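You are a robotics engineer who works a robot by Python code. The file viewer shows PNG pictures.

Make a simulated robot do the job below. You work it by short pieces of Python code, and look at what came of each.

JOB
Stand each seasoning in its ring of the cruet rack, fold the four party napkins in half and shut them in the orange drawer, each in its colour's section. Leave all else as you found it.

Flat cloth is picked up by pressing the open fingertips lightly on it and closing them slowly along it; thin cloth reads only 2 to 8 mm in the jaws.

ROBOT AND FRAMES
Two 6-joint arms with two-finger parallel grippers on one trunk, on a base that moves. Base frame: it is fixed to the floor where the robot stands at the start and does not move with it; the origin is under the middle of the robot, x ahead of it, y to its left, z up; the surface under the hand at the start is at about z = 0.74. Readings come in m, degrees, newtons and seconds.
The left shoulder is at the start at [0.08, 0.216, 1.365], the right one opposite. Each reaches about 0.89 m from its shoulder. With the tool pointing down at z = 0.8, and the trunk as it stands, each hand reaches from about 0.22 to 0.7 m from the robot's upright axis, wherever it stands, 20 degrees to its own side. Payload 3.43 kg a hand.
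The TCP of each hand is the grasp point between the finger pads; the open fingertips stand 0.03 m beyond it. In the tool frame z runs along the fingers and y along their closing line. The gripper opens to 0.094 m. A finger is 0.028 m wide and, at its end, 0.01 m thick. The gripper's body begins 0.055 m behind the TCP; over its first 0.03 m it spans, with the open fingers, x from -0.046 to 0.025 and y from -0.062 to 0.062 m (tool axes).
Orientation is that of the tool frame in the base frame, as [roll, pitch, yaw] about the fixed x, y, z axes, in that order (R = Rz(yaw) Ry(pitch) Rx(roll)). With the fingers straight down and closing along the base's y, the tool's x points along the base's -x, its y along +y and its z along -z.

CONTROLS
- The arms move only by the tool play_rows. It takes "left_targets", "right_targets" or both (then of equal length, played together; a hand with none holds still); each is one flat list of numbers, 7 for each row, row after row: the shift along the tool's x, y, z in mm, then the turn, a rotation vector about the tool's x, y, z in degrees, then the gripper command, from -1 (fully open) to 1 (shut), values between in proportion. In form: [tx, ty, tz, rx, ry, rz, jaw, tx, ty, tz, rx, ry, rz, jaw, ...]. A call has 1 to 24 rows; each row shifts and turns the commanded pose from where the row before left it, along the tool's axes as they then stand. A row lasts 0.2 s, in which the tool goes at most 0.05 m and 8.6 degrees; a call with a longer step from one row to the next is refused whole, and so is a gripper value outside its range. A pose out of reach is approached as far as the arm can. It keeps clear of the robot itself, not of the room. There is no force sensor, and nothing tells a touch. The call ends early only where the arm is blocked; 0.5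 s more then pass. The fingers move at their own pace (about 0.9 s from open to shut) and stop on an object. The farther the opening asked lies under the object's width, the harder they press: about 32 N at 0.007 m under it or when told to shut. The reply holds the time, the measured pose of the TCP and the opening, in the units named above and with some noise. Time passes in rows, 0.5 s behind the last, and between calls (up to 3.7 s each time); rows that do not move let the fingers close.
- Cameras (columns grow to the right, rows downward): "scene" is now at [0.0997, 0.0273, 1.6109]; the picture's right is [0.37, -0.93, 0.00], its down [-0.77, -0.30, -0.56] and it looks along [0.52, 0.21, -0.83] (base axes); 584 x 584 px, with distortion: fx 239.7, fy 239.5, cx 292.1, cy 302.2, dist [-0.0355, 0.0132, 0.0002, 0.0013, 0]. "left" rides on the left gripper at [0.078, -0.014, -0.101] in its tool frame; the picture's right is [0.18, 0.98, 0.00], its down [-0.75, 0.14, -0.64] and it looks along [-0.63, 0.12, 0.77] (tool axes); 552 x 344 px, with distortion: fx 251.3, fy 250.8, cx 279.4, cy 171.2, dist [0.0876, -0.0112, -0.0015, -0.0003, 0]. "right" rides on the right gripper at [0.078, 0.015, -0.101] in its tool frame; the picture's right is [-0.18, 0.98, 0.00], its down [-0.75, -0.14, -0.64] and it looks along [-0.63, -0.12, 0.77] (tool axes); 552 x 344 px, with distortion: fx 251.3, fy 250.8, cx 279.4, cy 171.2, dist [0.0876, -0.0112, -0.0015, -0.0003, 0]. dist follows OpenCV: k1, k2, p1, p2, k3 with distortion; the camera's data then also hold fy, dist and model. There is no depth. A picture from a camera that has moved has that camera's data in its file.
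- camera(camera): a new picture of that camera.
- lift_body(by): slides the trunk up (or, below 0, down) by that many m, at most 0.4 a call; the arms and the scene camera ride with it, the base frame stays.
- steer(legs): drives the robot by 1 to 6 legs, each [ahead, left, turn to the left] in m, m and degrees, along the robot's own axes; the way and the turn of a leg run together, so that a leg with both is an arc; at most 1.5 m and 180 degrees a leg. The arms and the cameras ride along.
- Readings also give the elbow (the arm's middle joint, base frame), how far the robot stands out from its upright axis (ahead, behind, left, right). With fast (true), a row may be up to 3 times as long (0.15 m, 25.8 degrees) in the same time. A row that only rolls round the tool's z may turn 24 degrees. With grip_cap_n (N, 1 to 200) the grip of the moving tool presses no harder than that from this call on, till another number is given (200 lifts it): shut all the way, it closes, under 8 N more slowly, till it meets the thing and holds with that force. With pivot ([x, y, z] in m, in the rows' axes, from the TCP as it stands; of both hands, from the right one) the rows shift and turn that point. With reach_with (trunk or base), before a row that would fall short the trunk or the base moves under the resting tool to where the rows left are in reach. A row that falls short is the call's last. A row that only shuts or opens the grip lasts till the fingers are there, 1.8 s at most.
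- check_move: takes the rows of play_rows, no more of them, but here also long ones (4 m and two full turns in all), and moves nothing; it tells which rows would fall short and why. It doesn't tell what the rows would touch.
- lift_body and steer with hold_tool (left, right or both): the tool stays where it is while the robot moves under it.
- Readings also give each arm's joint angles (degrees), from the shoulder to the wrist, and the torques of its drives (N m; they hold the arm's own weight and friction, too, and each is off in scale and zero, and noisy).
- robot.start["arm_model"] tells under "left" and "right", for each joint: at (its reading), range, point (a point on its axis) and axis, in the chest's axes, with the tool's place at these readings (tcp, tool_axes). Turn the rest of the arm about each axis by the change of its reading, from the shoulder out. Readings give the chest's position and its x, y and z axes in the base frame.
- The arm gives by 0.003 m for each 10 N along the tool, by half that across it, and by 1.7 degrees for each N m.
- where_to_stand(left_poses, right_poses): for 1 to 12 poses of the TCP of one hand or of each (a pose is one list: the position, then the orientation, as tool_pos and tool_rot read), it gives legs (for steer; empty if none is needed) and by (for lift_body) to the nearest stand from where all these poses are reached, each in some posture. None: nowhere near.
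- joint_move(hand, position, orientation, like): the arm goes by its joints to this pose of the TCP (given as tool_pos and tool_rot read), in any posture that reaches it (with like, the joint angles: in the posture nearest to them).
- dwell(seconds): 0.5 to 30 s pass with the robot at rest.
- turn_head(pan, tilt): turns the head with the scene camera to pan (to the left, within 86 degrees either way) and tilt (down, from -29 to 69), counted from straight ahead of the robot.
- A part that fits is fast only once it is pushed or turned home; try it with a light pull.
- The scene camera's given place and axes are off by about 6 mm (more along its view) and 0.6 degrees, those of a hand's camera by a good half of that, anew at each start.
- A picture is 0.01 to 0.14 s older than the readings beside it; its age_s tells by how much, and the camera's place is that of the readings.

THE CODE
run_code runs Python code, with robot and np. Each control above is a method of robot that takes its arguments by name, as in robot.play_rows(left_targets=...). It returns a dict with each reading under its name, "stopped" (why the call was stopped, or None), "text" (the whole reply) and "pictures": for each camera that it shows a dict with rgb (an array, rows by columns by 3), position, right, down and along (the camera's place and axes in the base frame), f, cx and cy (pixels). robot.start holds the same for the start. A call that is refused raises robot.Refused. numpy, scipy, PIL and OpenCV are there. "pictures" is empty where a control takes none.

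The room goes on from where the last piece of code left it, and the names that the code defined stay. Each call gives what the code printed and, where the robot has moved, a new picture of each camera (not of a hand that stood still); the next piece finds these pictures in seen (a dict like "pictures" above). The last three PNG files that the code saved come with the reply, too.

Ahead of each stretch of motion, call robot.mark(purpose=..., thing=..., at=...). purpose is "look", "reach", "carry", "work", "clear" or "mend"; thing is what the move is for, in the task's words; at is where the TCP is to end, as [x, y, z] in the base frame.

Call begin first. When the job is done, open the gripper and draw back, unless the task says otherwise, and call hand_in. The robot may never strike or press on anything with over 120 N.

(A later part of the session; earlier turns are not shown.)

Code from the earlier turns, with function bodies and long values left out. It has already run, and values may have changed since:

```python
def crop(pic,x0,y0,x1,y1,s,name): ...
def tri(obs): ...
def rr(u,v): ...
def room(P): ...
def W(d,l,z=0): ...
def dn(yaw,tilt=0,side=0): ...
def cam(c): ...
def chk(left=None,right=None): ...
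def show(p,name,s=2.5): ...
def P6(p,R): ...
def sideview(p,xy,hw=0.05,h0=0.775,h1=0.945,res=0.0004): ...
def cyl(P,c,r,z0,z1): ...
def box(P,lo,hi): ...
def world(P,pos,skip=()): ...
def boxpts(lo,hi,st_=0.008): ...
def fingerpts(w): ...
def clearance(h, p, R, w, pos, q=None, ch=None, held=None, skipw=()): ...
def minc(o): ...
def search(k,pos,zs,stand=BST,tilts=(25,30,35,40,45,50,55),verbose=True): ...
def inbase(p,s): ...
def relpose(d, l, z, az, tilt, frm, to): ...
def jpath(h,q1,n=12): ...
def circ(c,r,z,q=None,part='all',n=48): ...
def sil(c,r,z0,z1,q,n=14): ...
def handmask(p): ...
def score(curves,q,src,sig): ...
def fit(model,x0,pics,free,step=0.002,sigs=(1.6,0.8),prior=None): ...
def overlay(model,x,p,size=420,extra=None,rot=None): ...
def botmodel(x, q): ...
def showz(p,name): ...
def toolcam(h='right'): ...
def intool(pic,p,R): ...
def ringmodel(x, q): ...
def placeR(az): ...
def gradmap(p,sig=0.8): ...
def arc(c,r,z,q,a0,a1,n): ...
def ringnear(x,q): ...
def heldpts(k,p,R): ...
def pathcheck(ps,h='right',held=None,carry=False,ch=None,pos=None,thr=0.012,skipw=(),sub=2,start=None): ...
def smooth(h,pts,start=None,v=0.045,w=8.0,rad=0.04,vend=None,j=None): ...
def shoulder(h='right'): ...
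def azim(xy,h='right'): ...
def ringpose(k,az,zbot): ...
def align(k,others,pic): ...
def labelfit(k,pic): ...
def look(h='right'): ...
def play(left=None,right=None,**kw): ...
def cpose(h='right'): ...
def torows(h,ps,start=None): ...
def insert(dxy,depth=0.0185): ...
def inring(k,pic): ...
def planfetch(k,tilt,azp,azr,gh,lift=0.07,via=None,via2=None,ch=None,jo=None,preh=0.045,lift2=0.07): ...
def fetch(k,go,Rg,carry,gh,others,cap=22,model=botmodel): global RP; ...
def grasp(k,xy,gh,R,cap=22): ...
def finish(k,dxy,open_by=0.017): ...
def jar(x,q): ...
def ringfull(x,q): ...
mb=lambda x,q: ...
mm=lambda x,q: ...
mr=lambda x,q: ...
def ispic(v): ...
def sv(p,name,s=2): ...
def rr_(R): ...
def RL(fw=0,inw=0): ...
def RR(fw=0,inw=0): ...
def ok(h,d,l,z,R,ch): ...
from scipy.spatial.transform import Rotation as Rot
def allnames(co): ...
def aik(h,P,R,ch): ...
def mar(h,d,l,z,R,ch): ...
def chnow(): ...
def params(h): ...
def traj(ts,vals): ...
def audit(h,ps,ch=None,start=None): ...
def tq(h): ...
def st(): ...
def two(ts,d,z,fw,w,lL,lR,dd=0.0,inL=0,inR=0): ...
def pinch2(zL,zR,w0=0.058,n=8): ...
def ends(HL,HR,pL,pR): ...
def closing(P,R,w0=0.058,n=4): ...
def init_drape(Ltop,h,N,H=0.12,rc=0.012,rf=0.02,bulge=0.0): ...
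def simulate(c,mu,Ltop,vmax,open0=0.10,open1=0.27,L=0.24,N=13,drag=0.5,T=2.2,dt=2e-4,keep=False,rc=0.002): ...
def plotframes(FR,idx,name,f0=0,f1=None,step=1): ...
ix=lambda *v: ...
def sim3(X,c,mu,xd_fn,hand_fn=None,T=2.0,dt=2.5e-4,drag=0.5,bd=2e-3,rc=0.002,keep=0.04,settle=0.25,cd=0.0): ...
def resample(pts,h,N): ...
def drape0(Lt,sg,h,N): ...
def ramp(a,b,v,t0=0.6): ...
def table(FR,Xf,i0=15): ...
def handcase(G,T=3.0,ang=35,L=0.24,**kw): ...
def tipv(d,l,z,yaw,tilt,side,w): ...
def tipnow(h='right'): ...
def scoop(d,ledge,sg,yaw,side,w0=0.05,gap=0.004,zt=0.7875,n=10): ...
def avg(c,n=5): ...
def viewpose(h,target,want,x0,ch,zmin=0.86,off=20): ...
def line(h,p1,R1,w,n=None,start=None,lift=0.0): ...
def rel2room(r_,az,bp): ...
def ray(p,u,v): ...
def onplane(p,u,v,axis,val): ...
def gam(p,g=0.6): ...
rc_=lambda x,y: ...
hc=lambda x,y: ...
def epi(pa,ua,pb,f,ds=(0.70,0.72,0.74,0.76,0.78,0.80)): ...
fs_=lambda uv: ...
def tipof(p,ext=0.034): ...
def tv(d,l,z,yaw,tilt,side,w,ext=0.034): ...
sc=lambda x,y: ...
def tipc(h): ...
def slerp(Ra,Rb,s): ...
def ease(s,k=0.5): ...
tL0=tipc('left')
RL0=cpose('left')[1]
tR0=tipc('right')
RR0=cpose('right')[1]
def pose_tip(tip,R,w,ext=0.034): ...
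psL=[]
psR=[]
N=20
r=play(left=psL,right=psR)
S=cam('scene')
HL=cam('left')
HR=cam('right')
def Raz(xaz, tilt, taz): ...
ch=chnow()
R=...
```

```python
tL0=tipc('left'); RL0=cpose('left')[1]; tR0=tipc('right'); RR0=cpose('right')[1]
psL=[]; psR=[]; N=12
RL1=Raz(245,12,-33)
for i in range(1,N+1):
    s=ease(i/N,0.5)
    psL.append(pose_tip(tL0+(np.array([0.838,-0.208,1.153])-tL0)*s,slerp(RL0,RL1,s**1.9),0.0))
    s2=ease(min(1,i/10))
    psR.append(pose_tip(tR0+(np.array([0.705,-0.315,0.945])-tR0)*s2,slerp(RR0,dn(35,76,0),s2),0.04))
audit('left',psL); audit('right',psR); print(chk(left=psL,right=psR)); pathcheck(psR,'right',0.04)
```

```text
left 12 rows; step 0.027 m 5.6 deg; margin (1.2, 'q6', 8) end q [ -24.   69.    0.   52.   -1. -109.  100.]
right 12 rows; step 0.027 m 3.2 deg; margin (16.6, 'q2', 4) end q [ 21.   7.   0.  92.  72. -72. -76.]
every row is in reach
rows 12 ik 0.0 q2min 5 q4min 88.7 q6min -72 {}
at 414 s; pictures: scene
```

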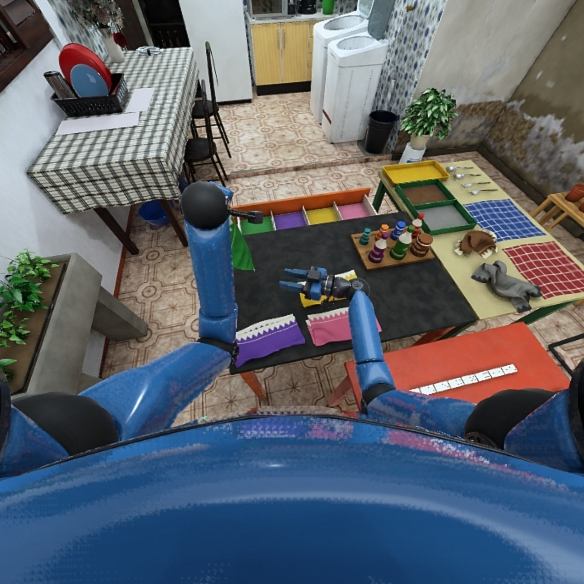

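```python
psL=[]
for i in range(1,N+1):
    s=ease(i/N,0.5)
    psL.append(pose_tip(tL0+(np.array([0.836,-0.208,1.153])-tL0)*s,slerp(RL0,RL1,s**2.4),0.0))
audit('left',psL)
robot.mark(purpose='mend',thing='green napkin',at=list(psL[-1][0]))
r=play(left=psL,right=psR); print(r['bad'], st())
S=cam('scene'); HL=cam('left'); HR=cam('right')
crop(S,250,180,390,310,8,'c1.png')
show(gam(HL,0.75),'hl.png'); show(gam(HR,0.75),'hr.png')
```

```text
left 12 rows; step 0.027 m 6.4 deg; margin (2.3, 'q6', 9) end q [ -24.   69.    0.   53.   -1. -110.  100.]
False l z 1.1842 w 0.0020 tq [26.78  6.2   0.37] | r z 0.9508 w 0.0397 tq [11.92  6.82  0.35]
at 417 s; pictures: scene, right, left, c1.png, hl.png, hr.png
```

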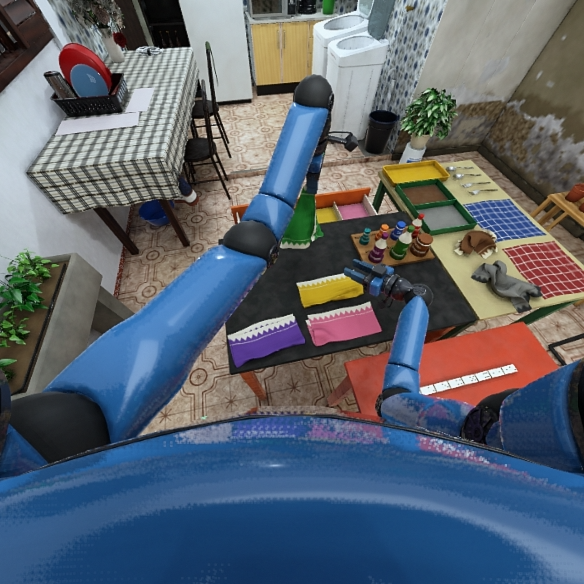

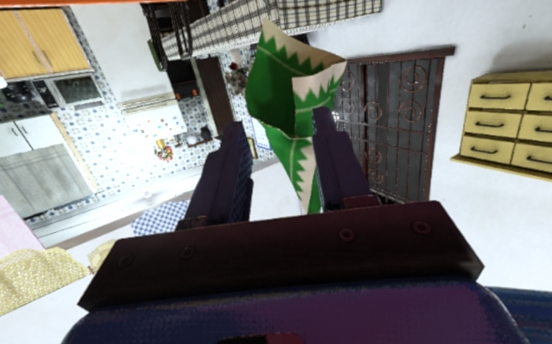

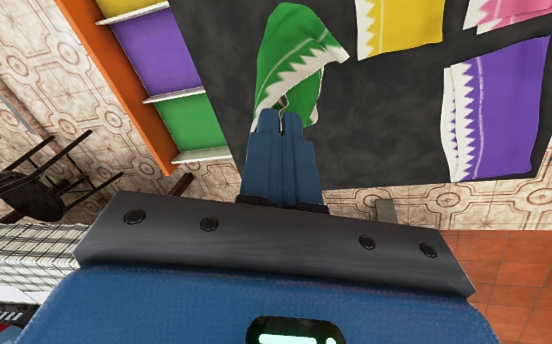

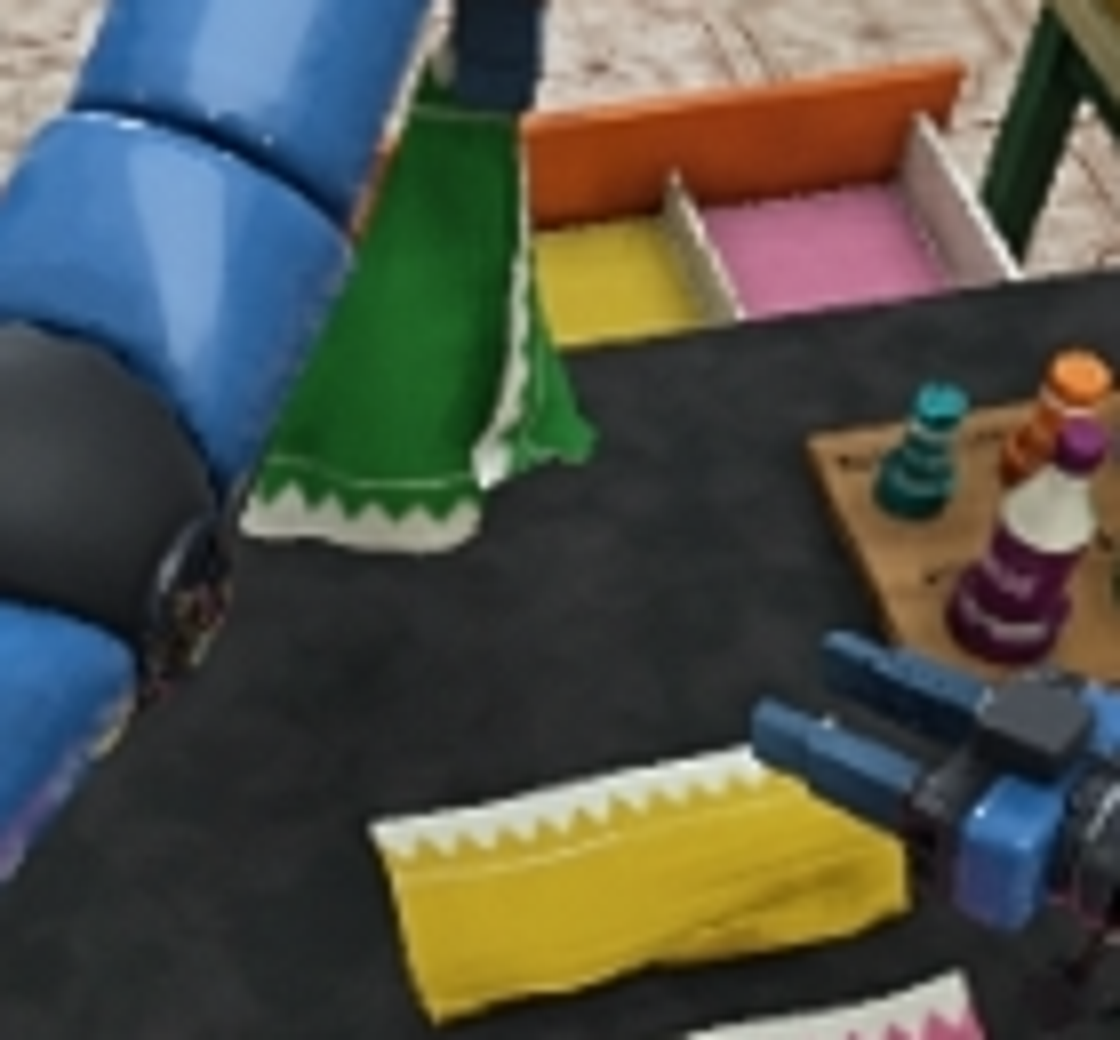

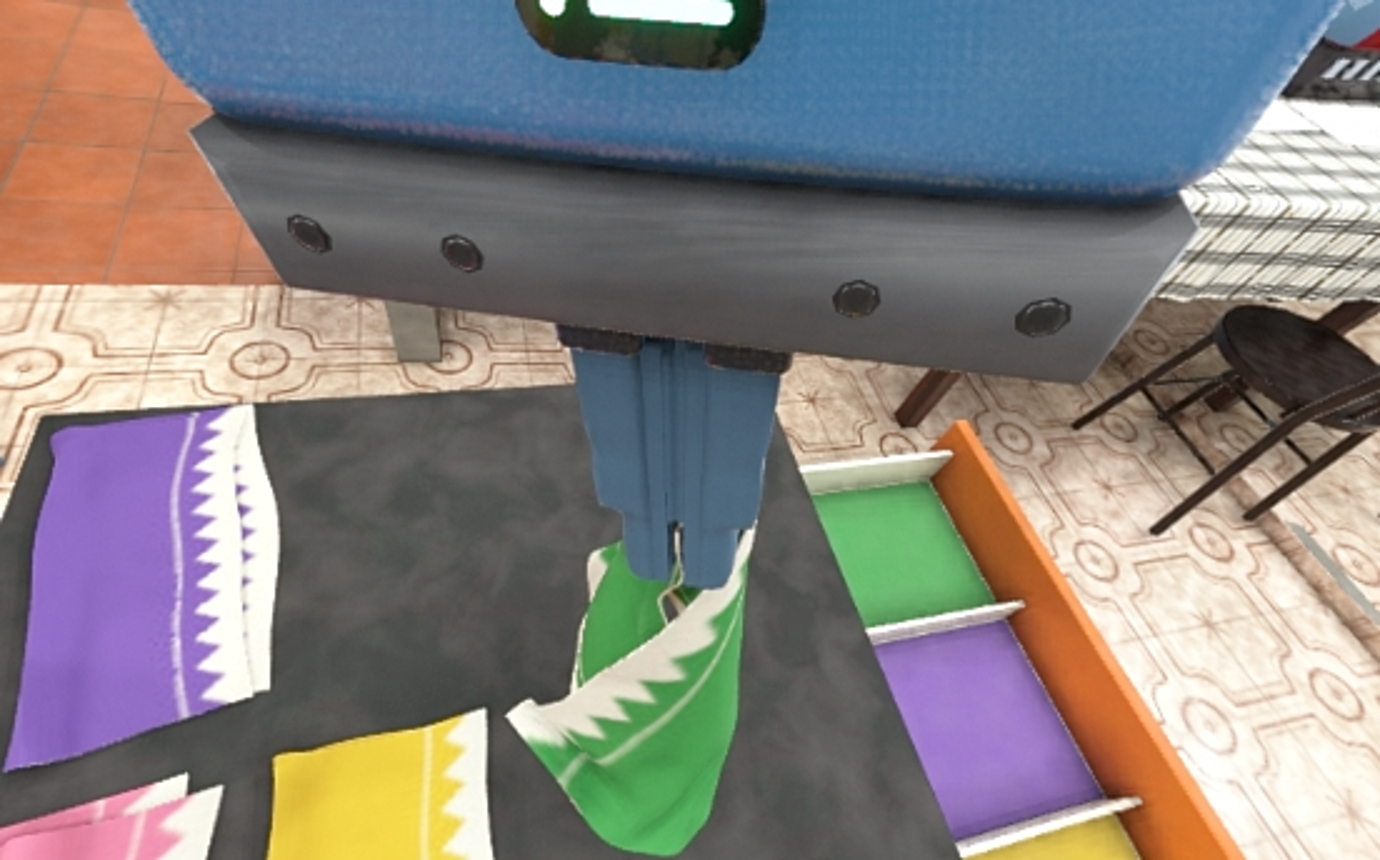

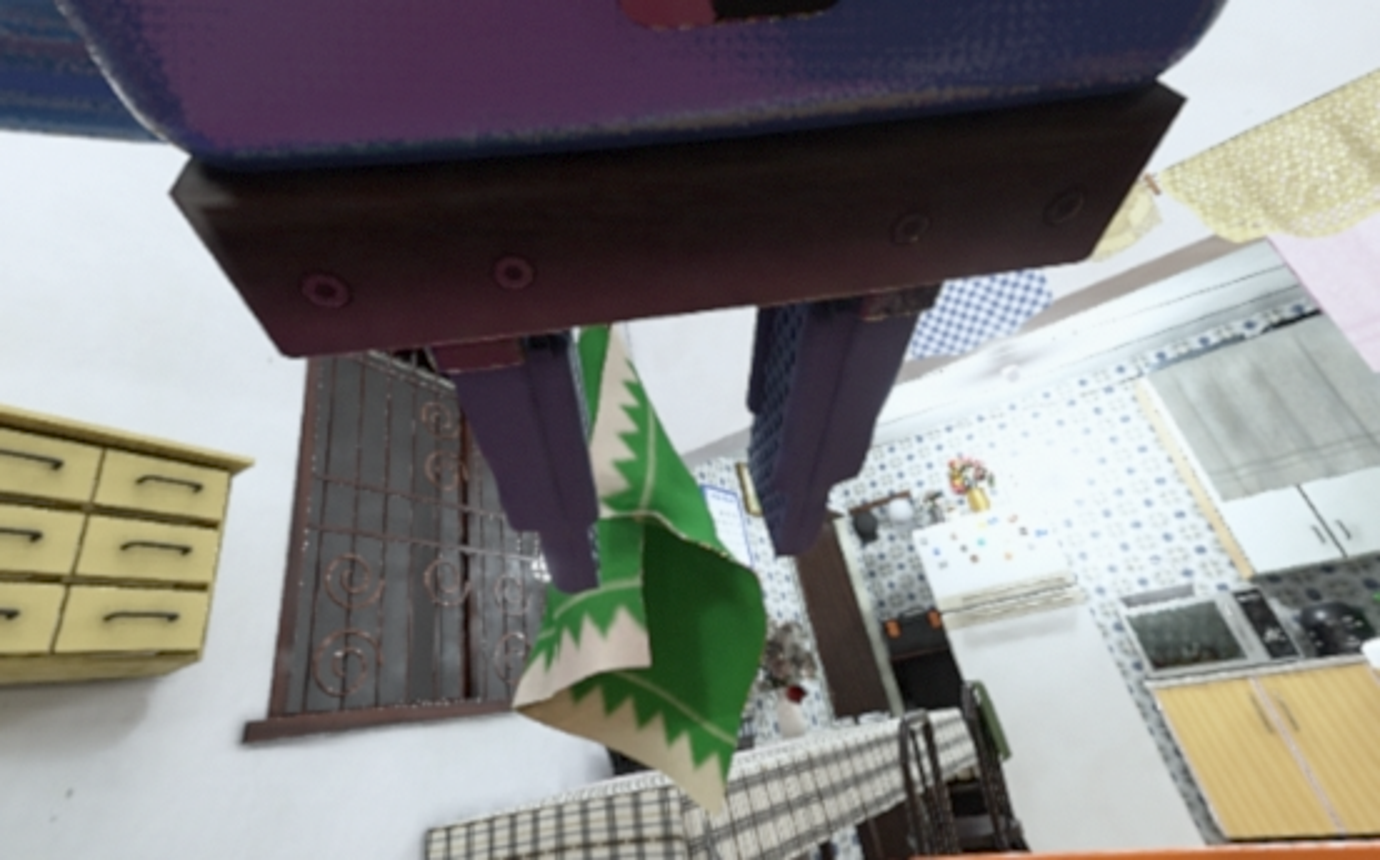

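```python
S=avg('scene',4); HL=cam('left'); HR=cam('right')
crop(S,270,180,350,270,11,'c1.png')
show(gam(HL,0.8),'hl.png'); show(gam(HR,0.75),'hr.png')
```

```text
at 421 s; pictures: c1.png, hl.png, hr.png
```

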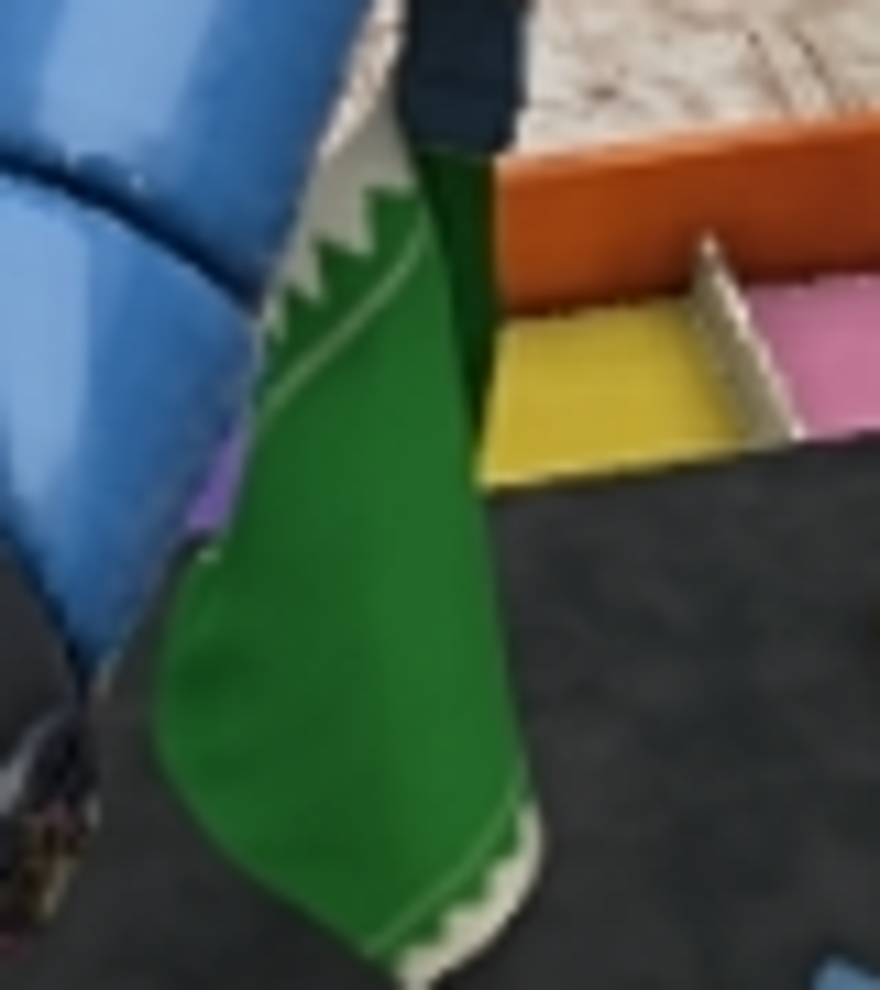

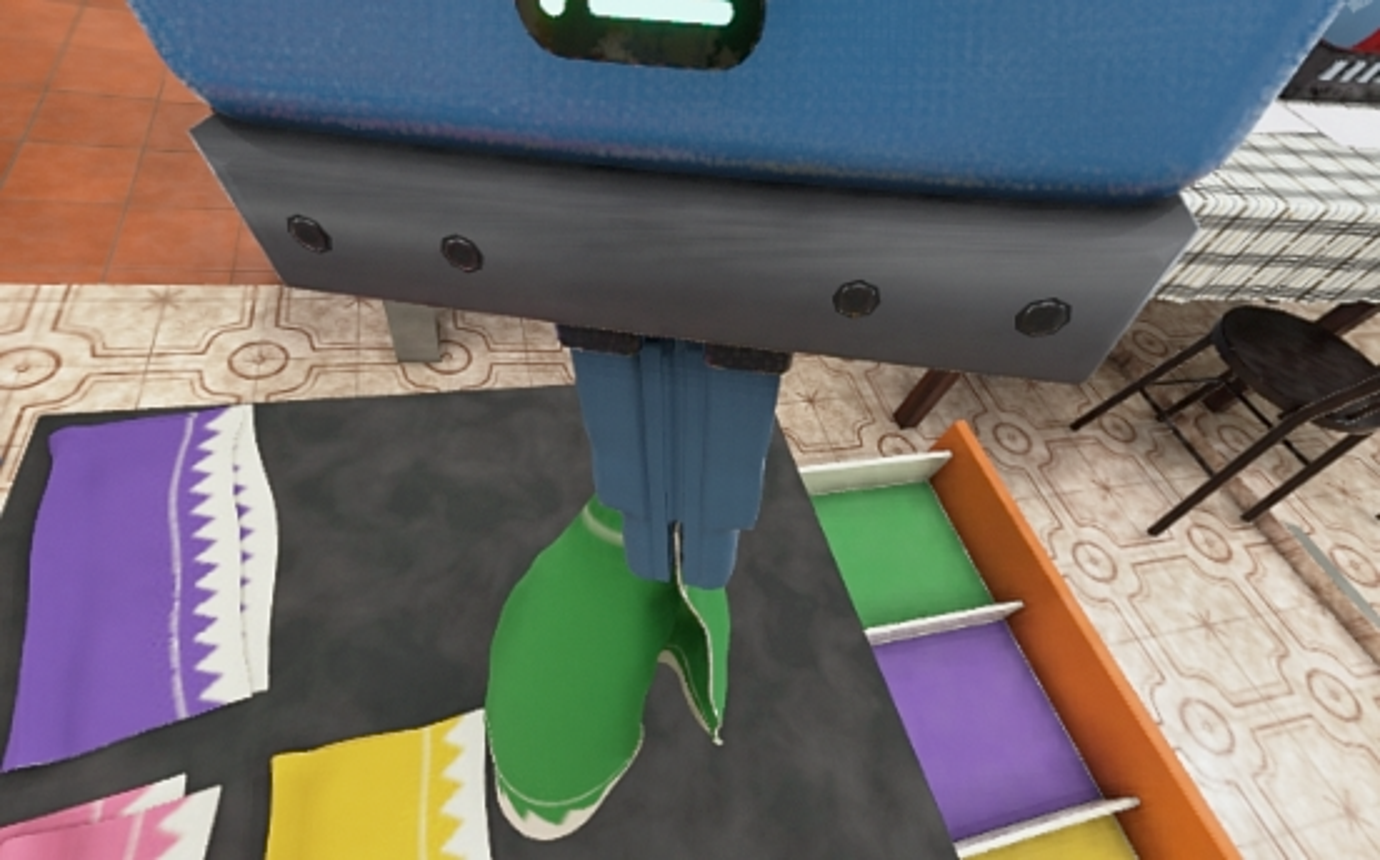

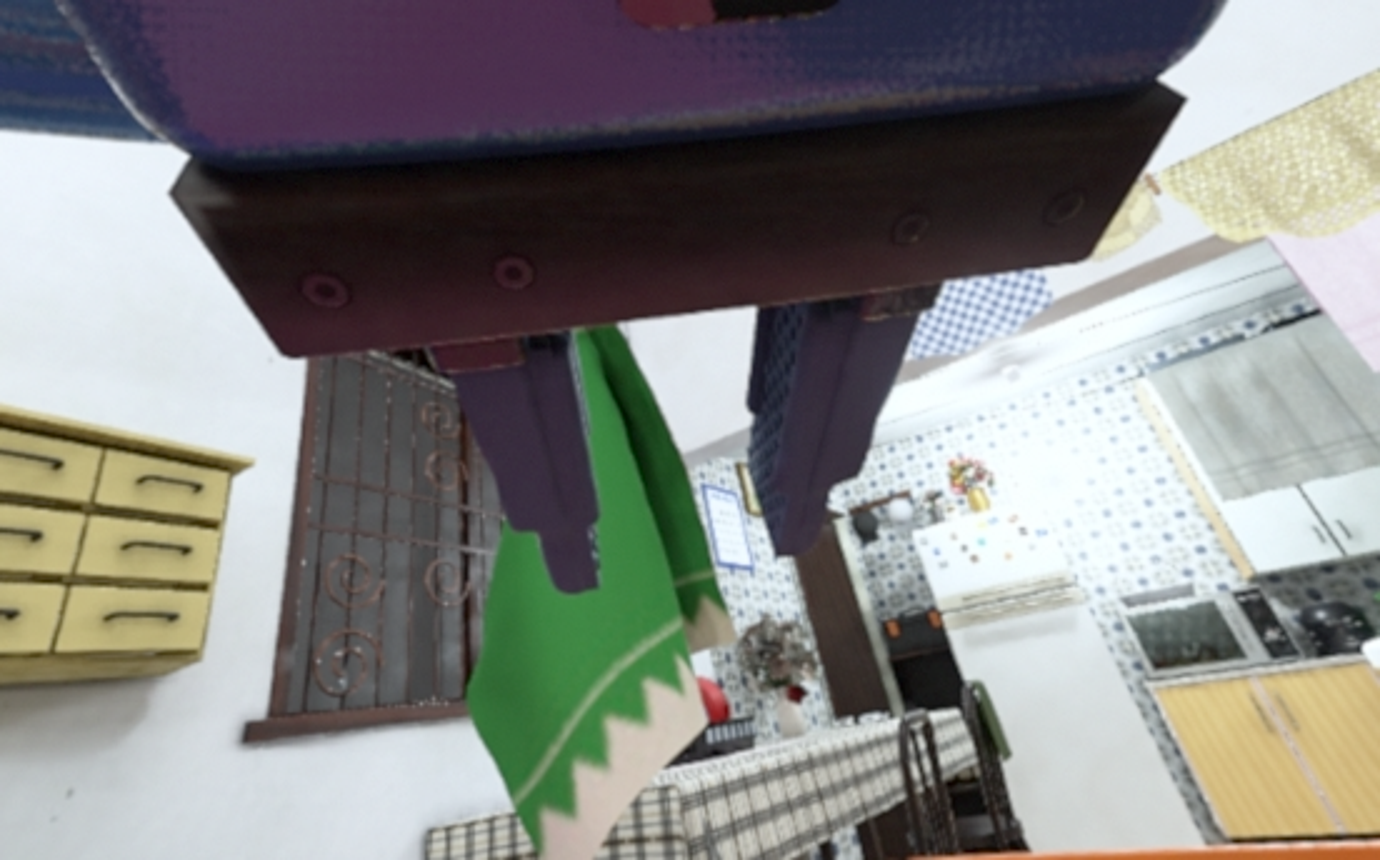

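```python
HLp=HL
S=avg('scene',4); HL=cam('left'); HR=cam('right')
crop(S,270,190,350,280,11,'c1.png')
show(gam(HL,0.8),'hl.png'); show(gam(HR,0.75),'hr.png')
```

```text
at 425 s; pictures: c1.png, hl.png, hr.png
```

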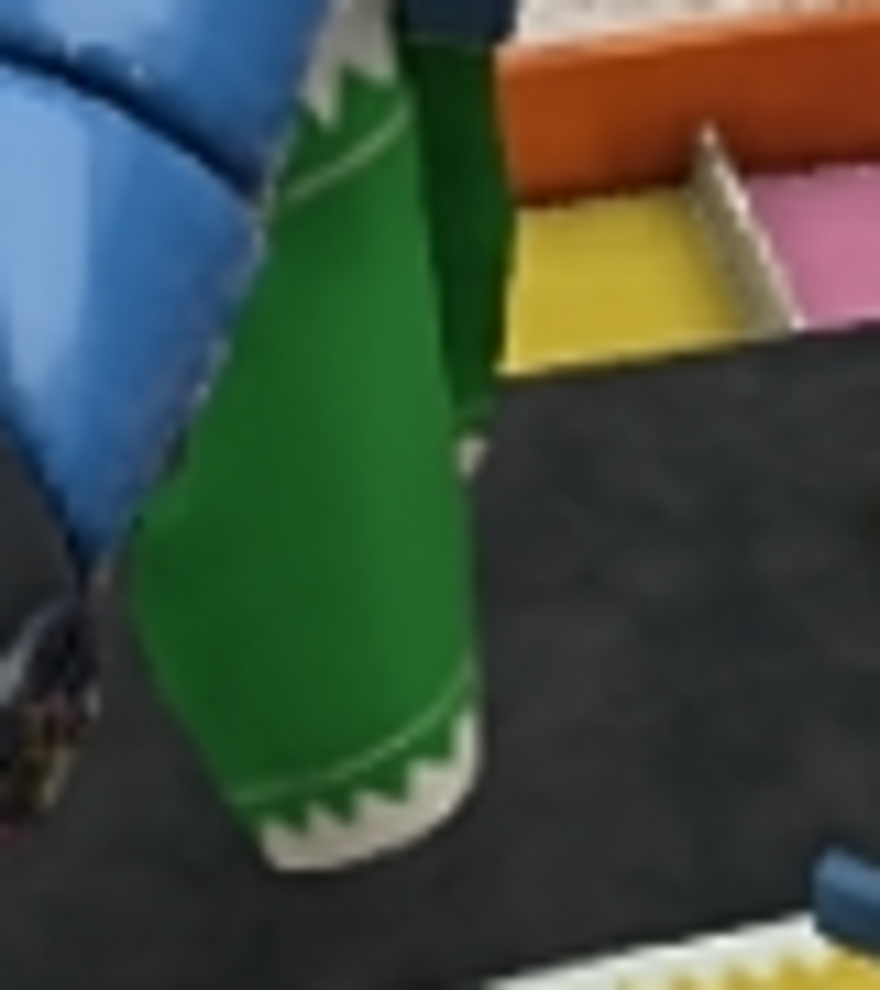

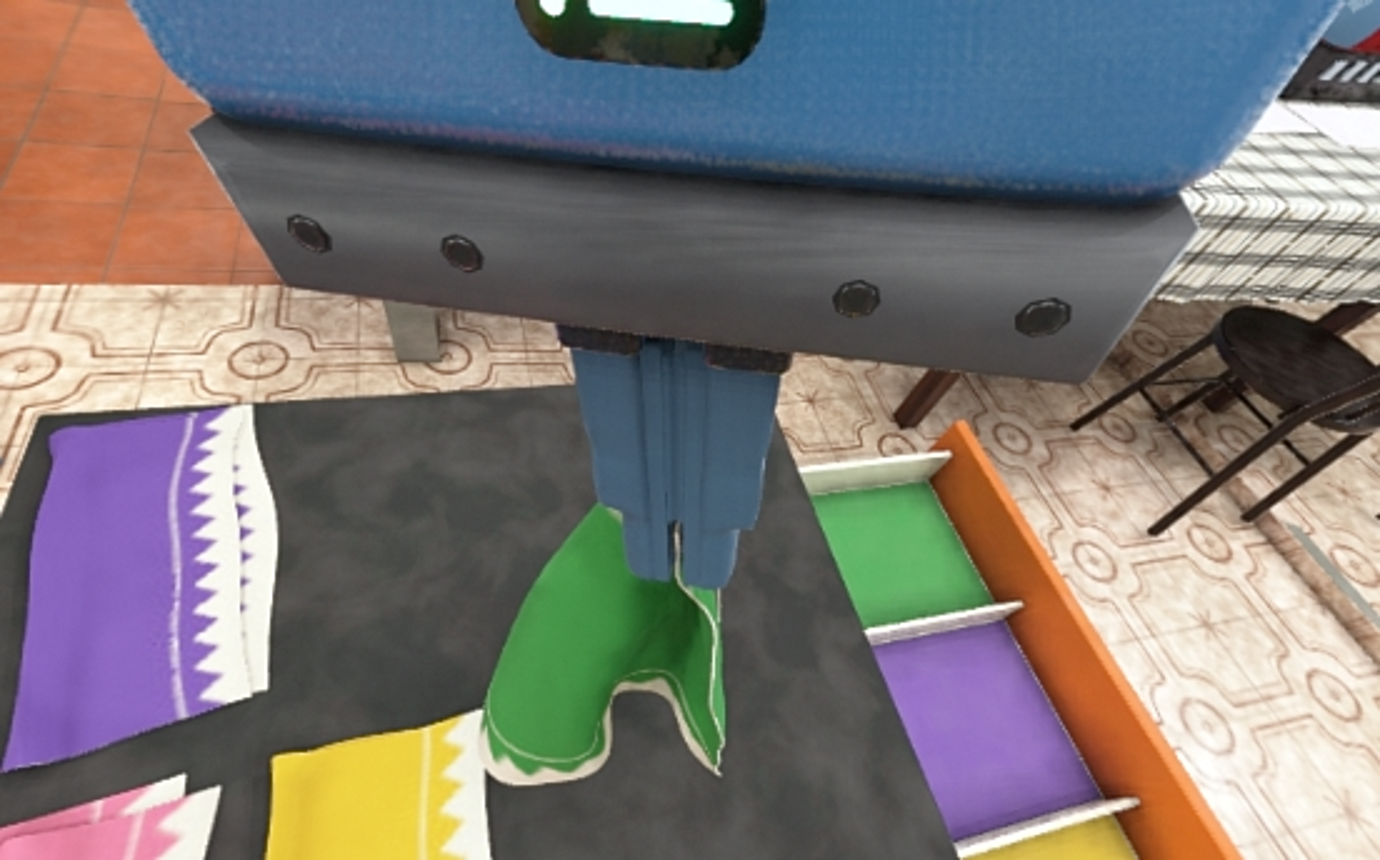

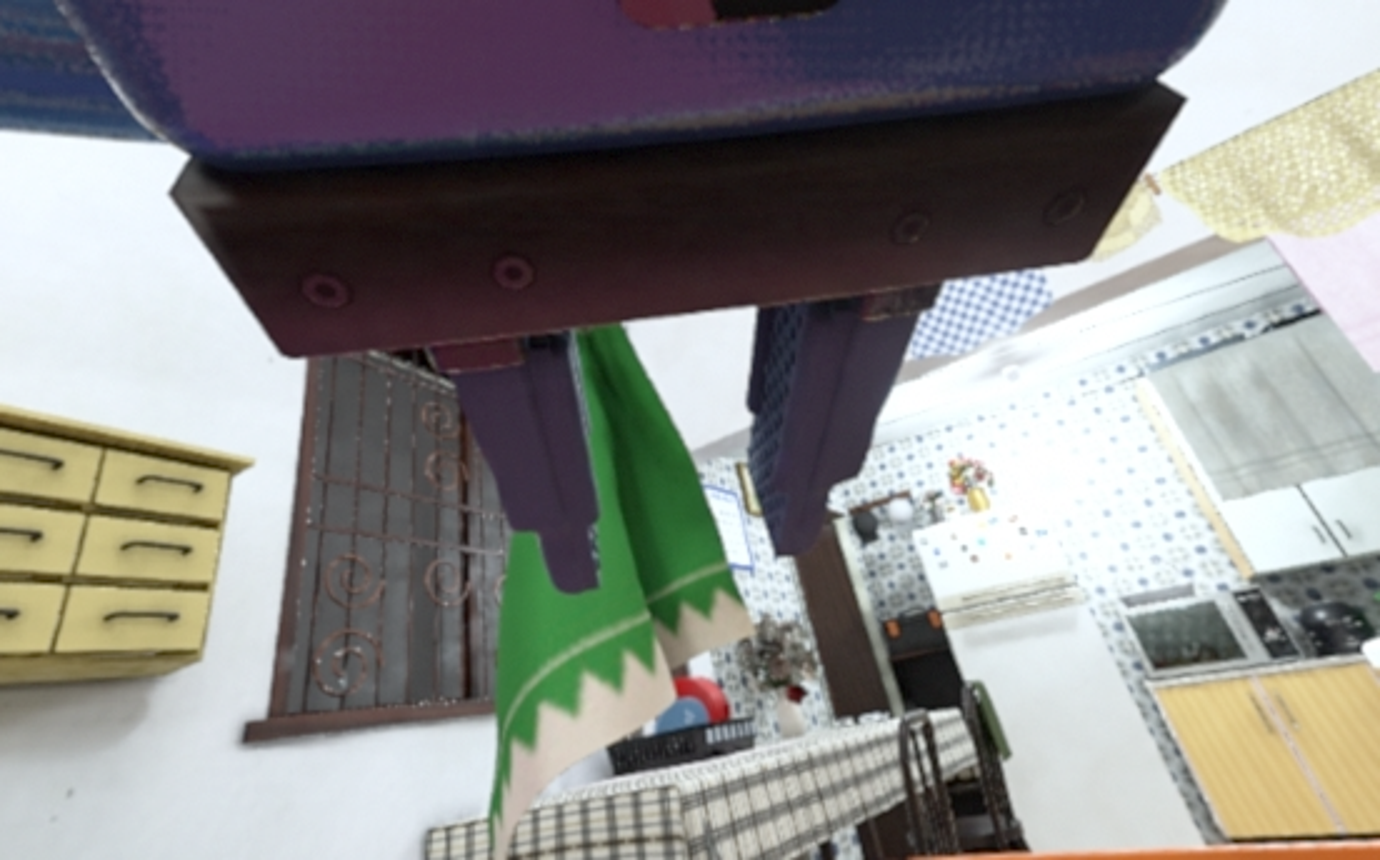

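```python
o=tri([(HL,*rr(720,775)),(HR,*rr(752,632))]); print('C',room(o[0]),o[1:])
tL0=tipc('left'); RL0=cpose('left')[1]
RL1=Raz(183,12,-35); psL=[]; N=12
for i in range(1,N+1):
    s=ease(i/N,1.0)
    psL.append(pose_tip(tL0+(np.array([0.826,-0.218,1.155])-tL0)*s,slerp(RL0,RL1,s),0.0))
audit('left',psL)
robot.mark(purpose='mend',thing='green napkin',at=list(psL[-1][0]))
r=play(left=psL); print(r['bad'], st())
HL=cam('left'); show(gam(HL,0.8),'hl.png')
```

```text
C [ 0.8897 -0.2487  0.9412] ([array([0.2, 0.3]), array([-0.3,  0.1])],)
left 12 rows; step 0.002 m 7.7 deg; margin (4.4, 'q4', 0) end q [ -25.   69.    0.   54.   -0. -110.   40.]
False l z 1.1858 w 0.0020 tq [25.81  7.02  0.2 ] | r z 0.9508 w 0.0397 tq [12.37  6.67  0.38]
at 427 s; pictures: scene, left, hl.png
```

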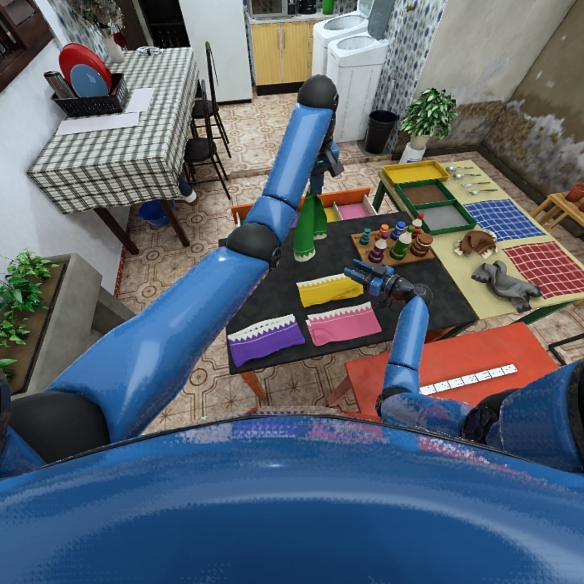

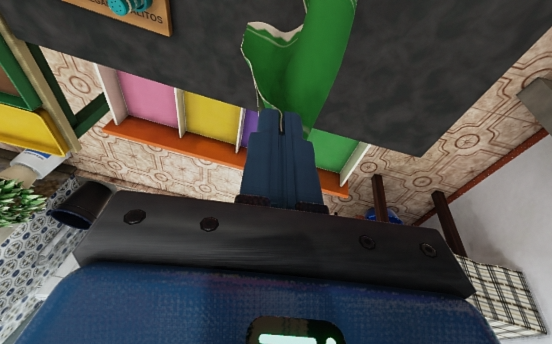

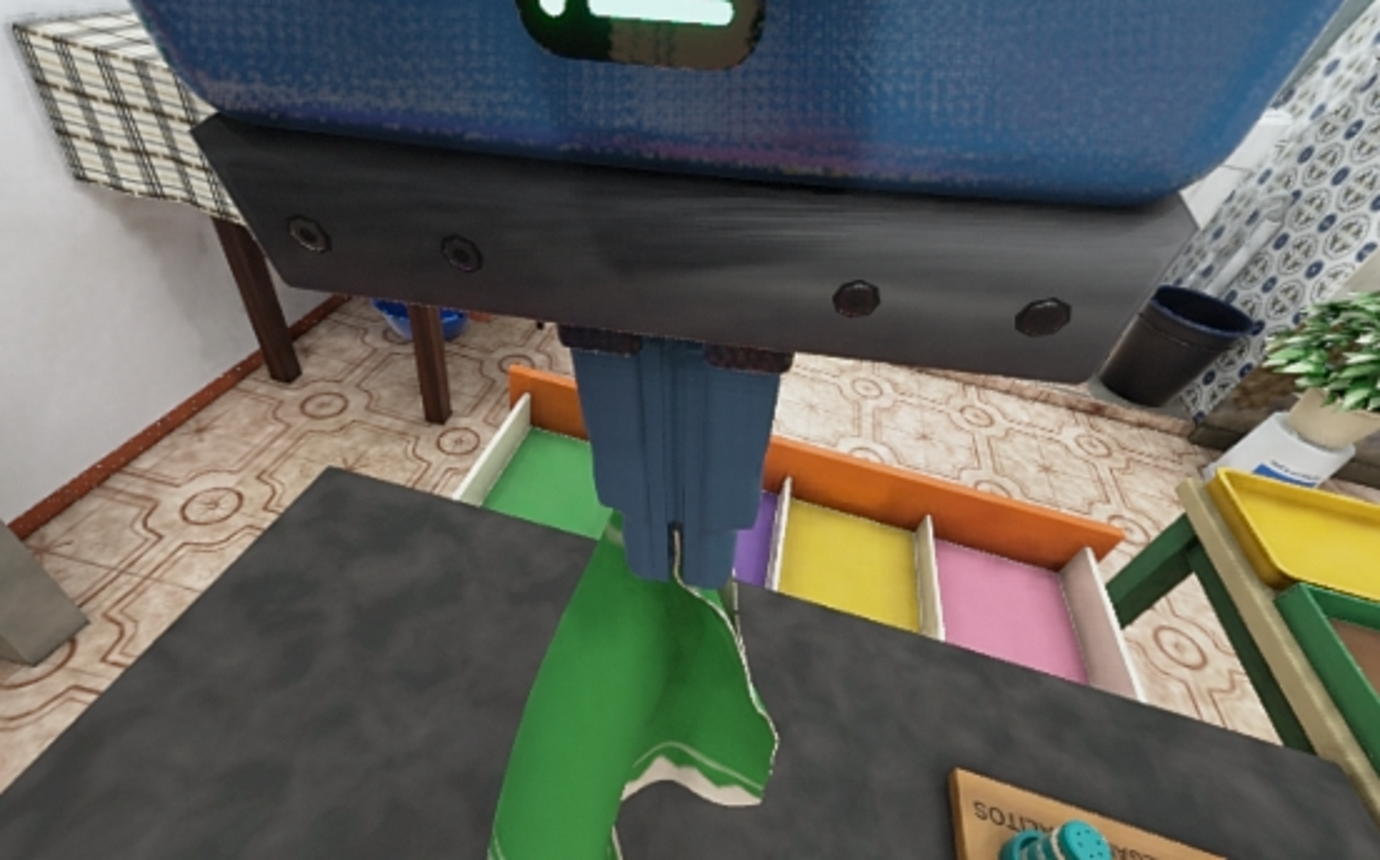

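```python
S=avg('scene',4); HL=cam('left'); HR=cam('right')
crop(S,270,190,350,280,11,'c1.png')
show(gam(HL,0.8),'hl.png'); show(gam(HR,0.75),'hr.png')
```

```text
at 431 s; pictures: c1.png, hl.png, hr.png
```

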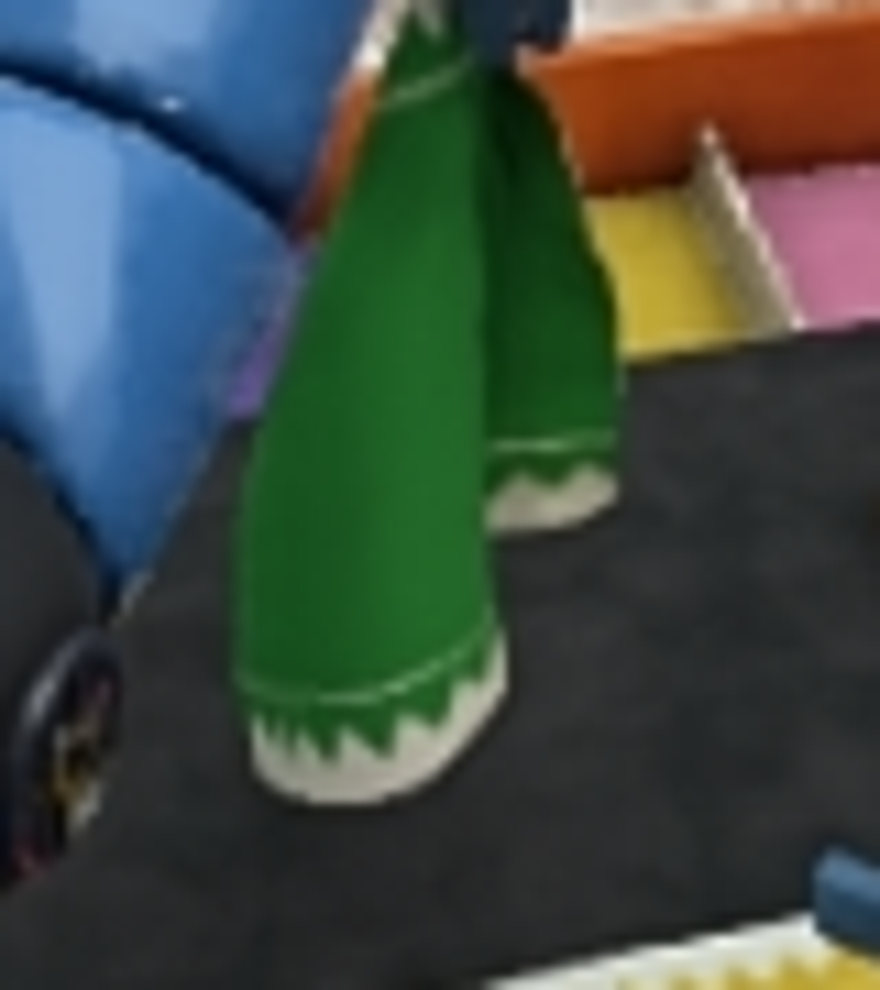

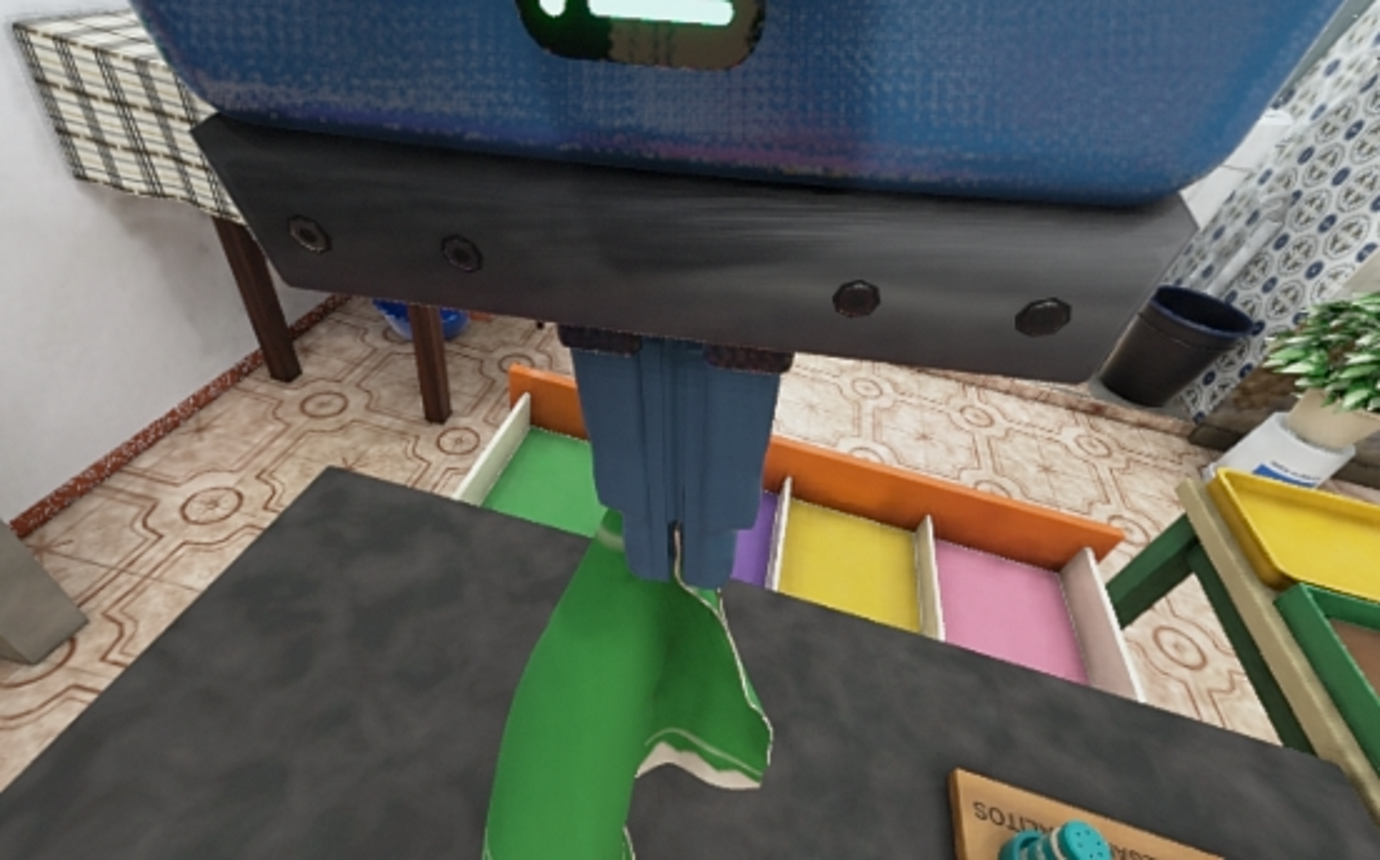

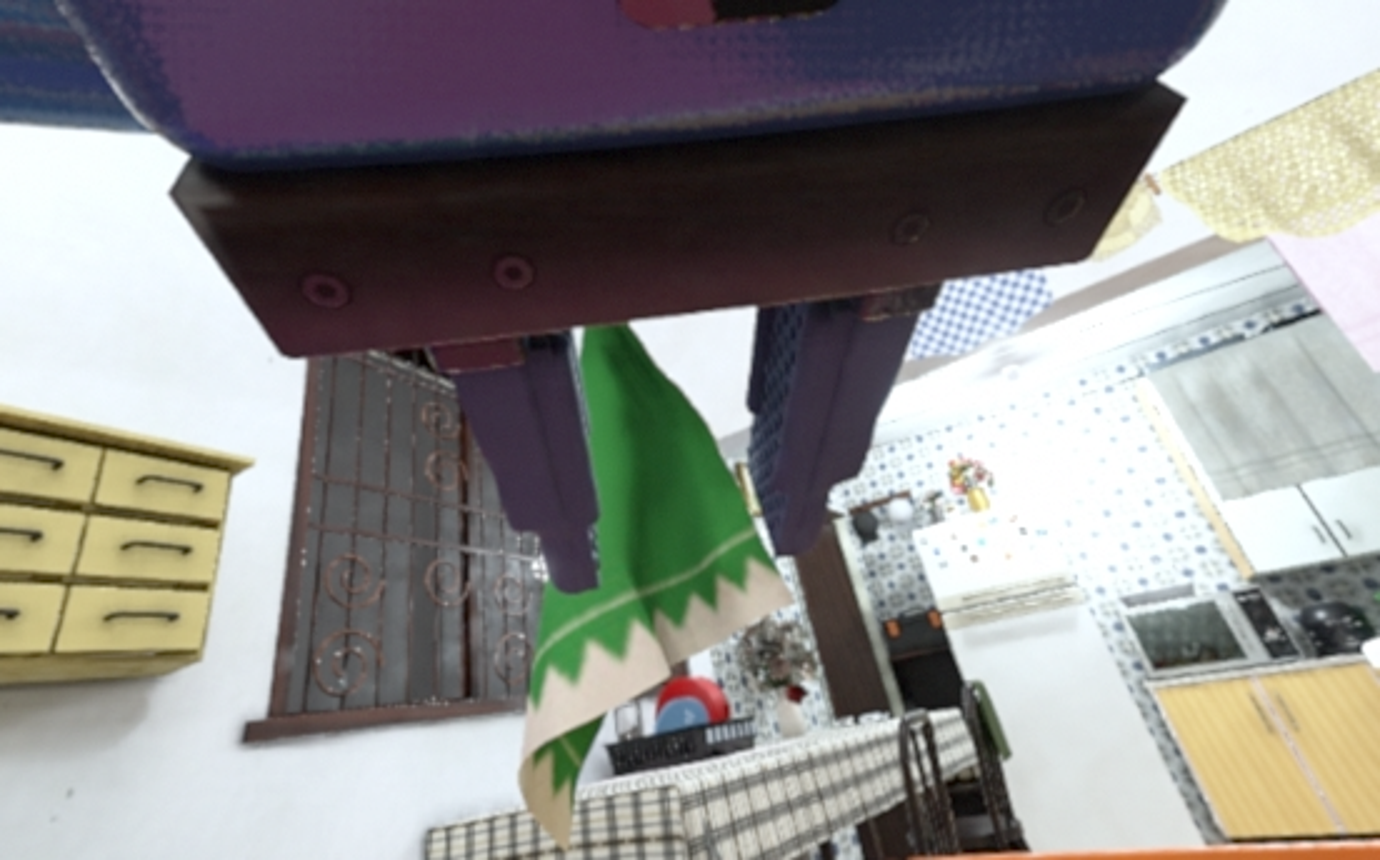

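```python
HL=cam('left'); HR=cam('right'); S=cam('scene')
show(gam(HL,0.8),'hl.png'); show(gam(HR,0.75),'hr.png')
```

```text
at 431 s; pictures: hl.png, hr.png
```

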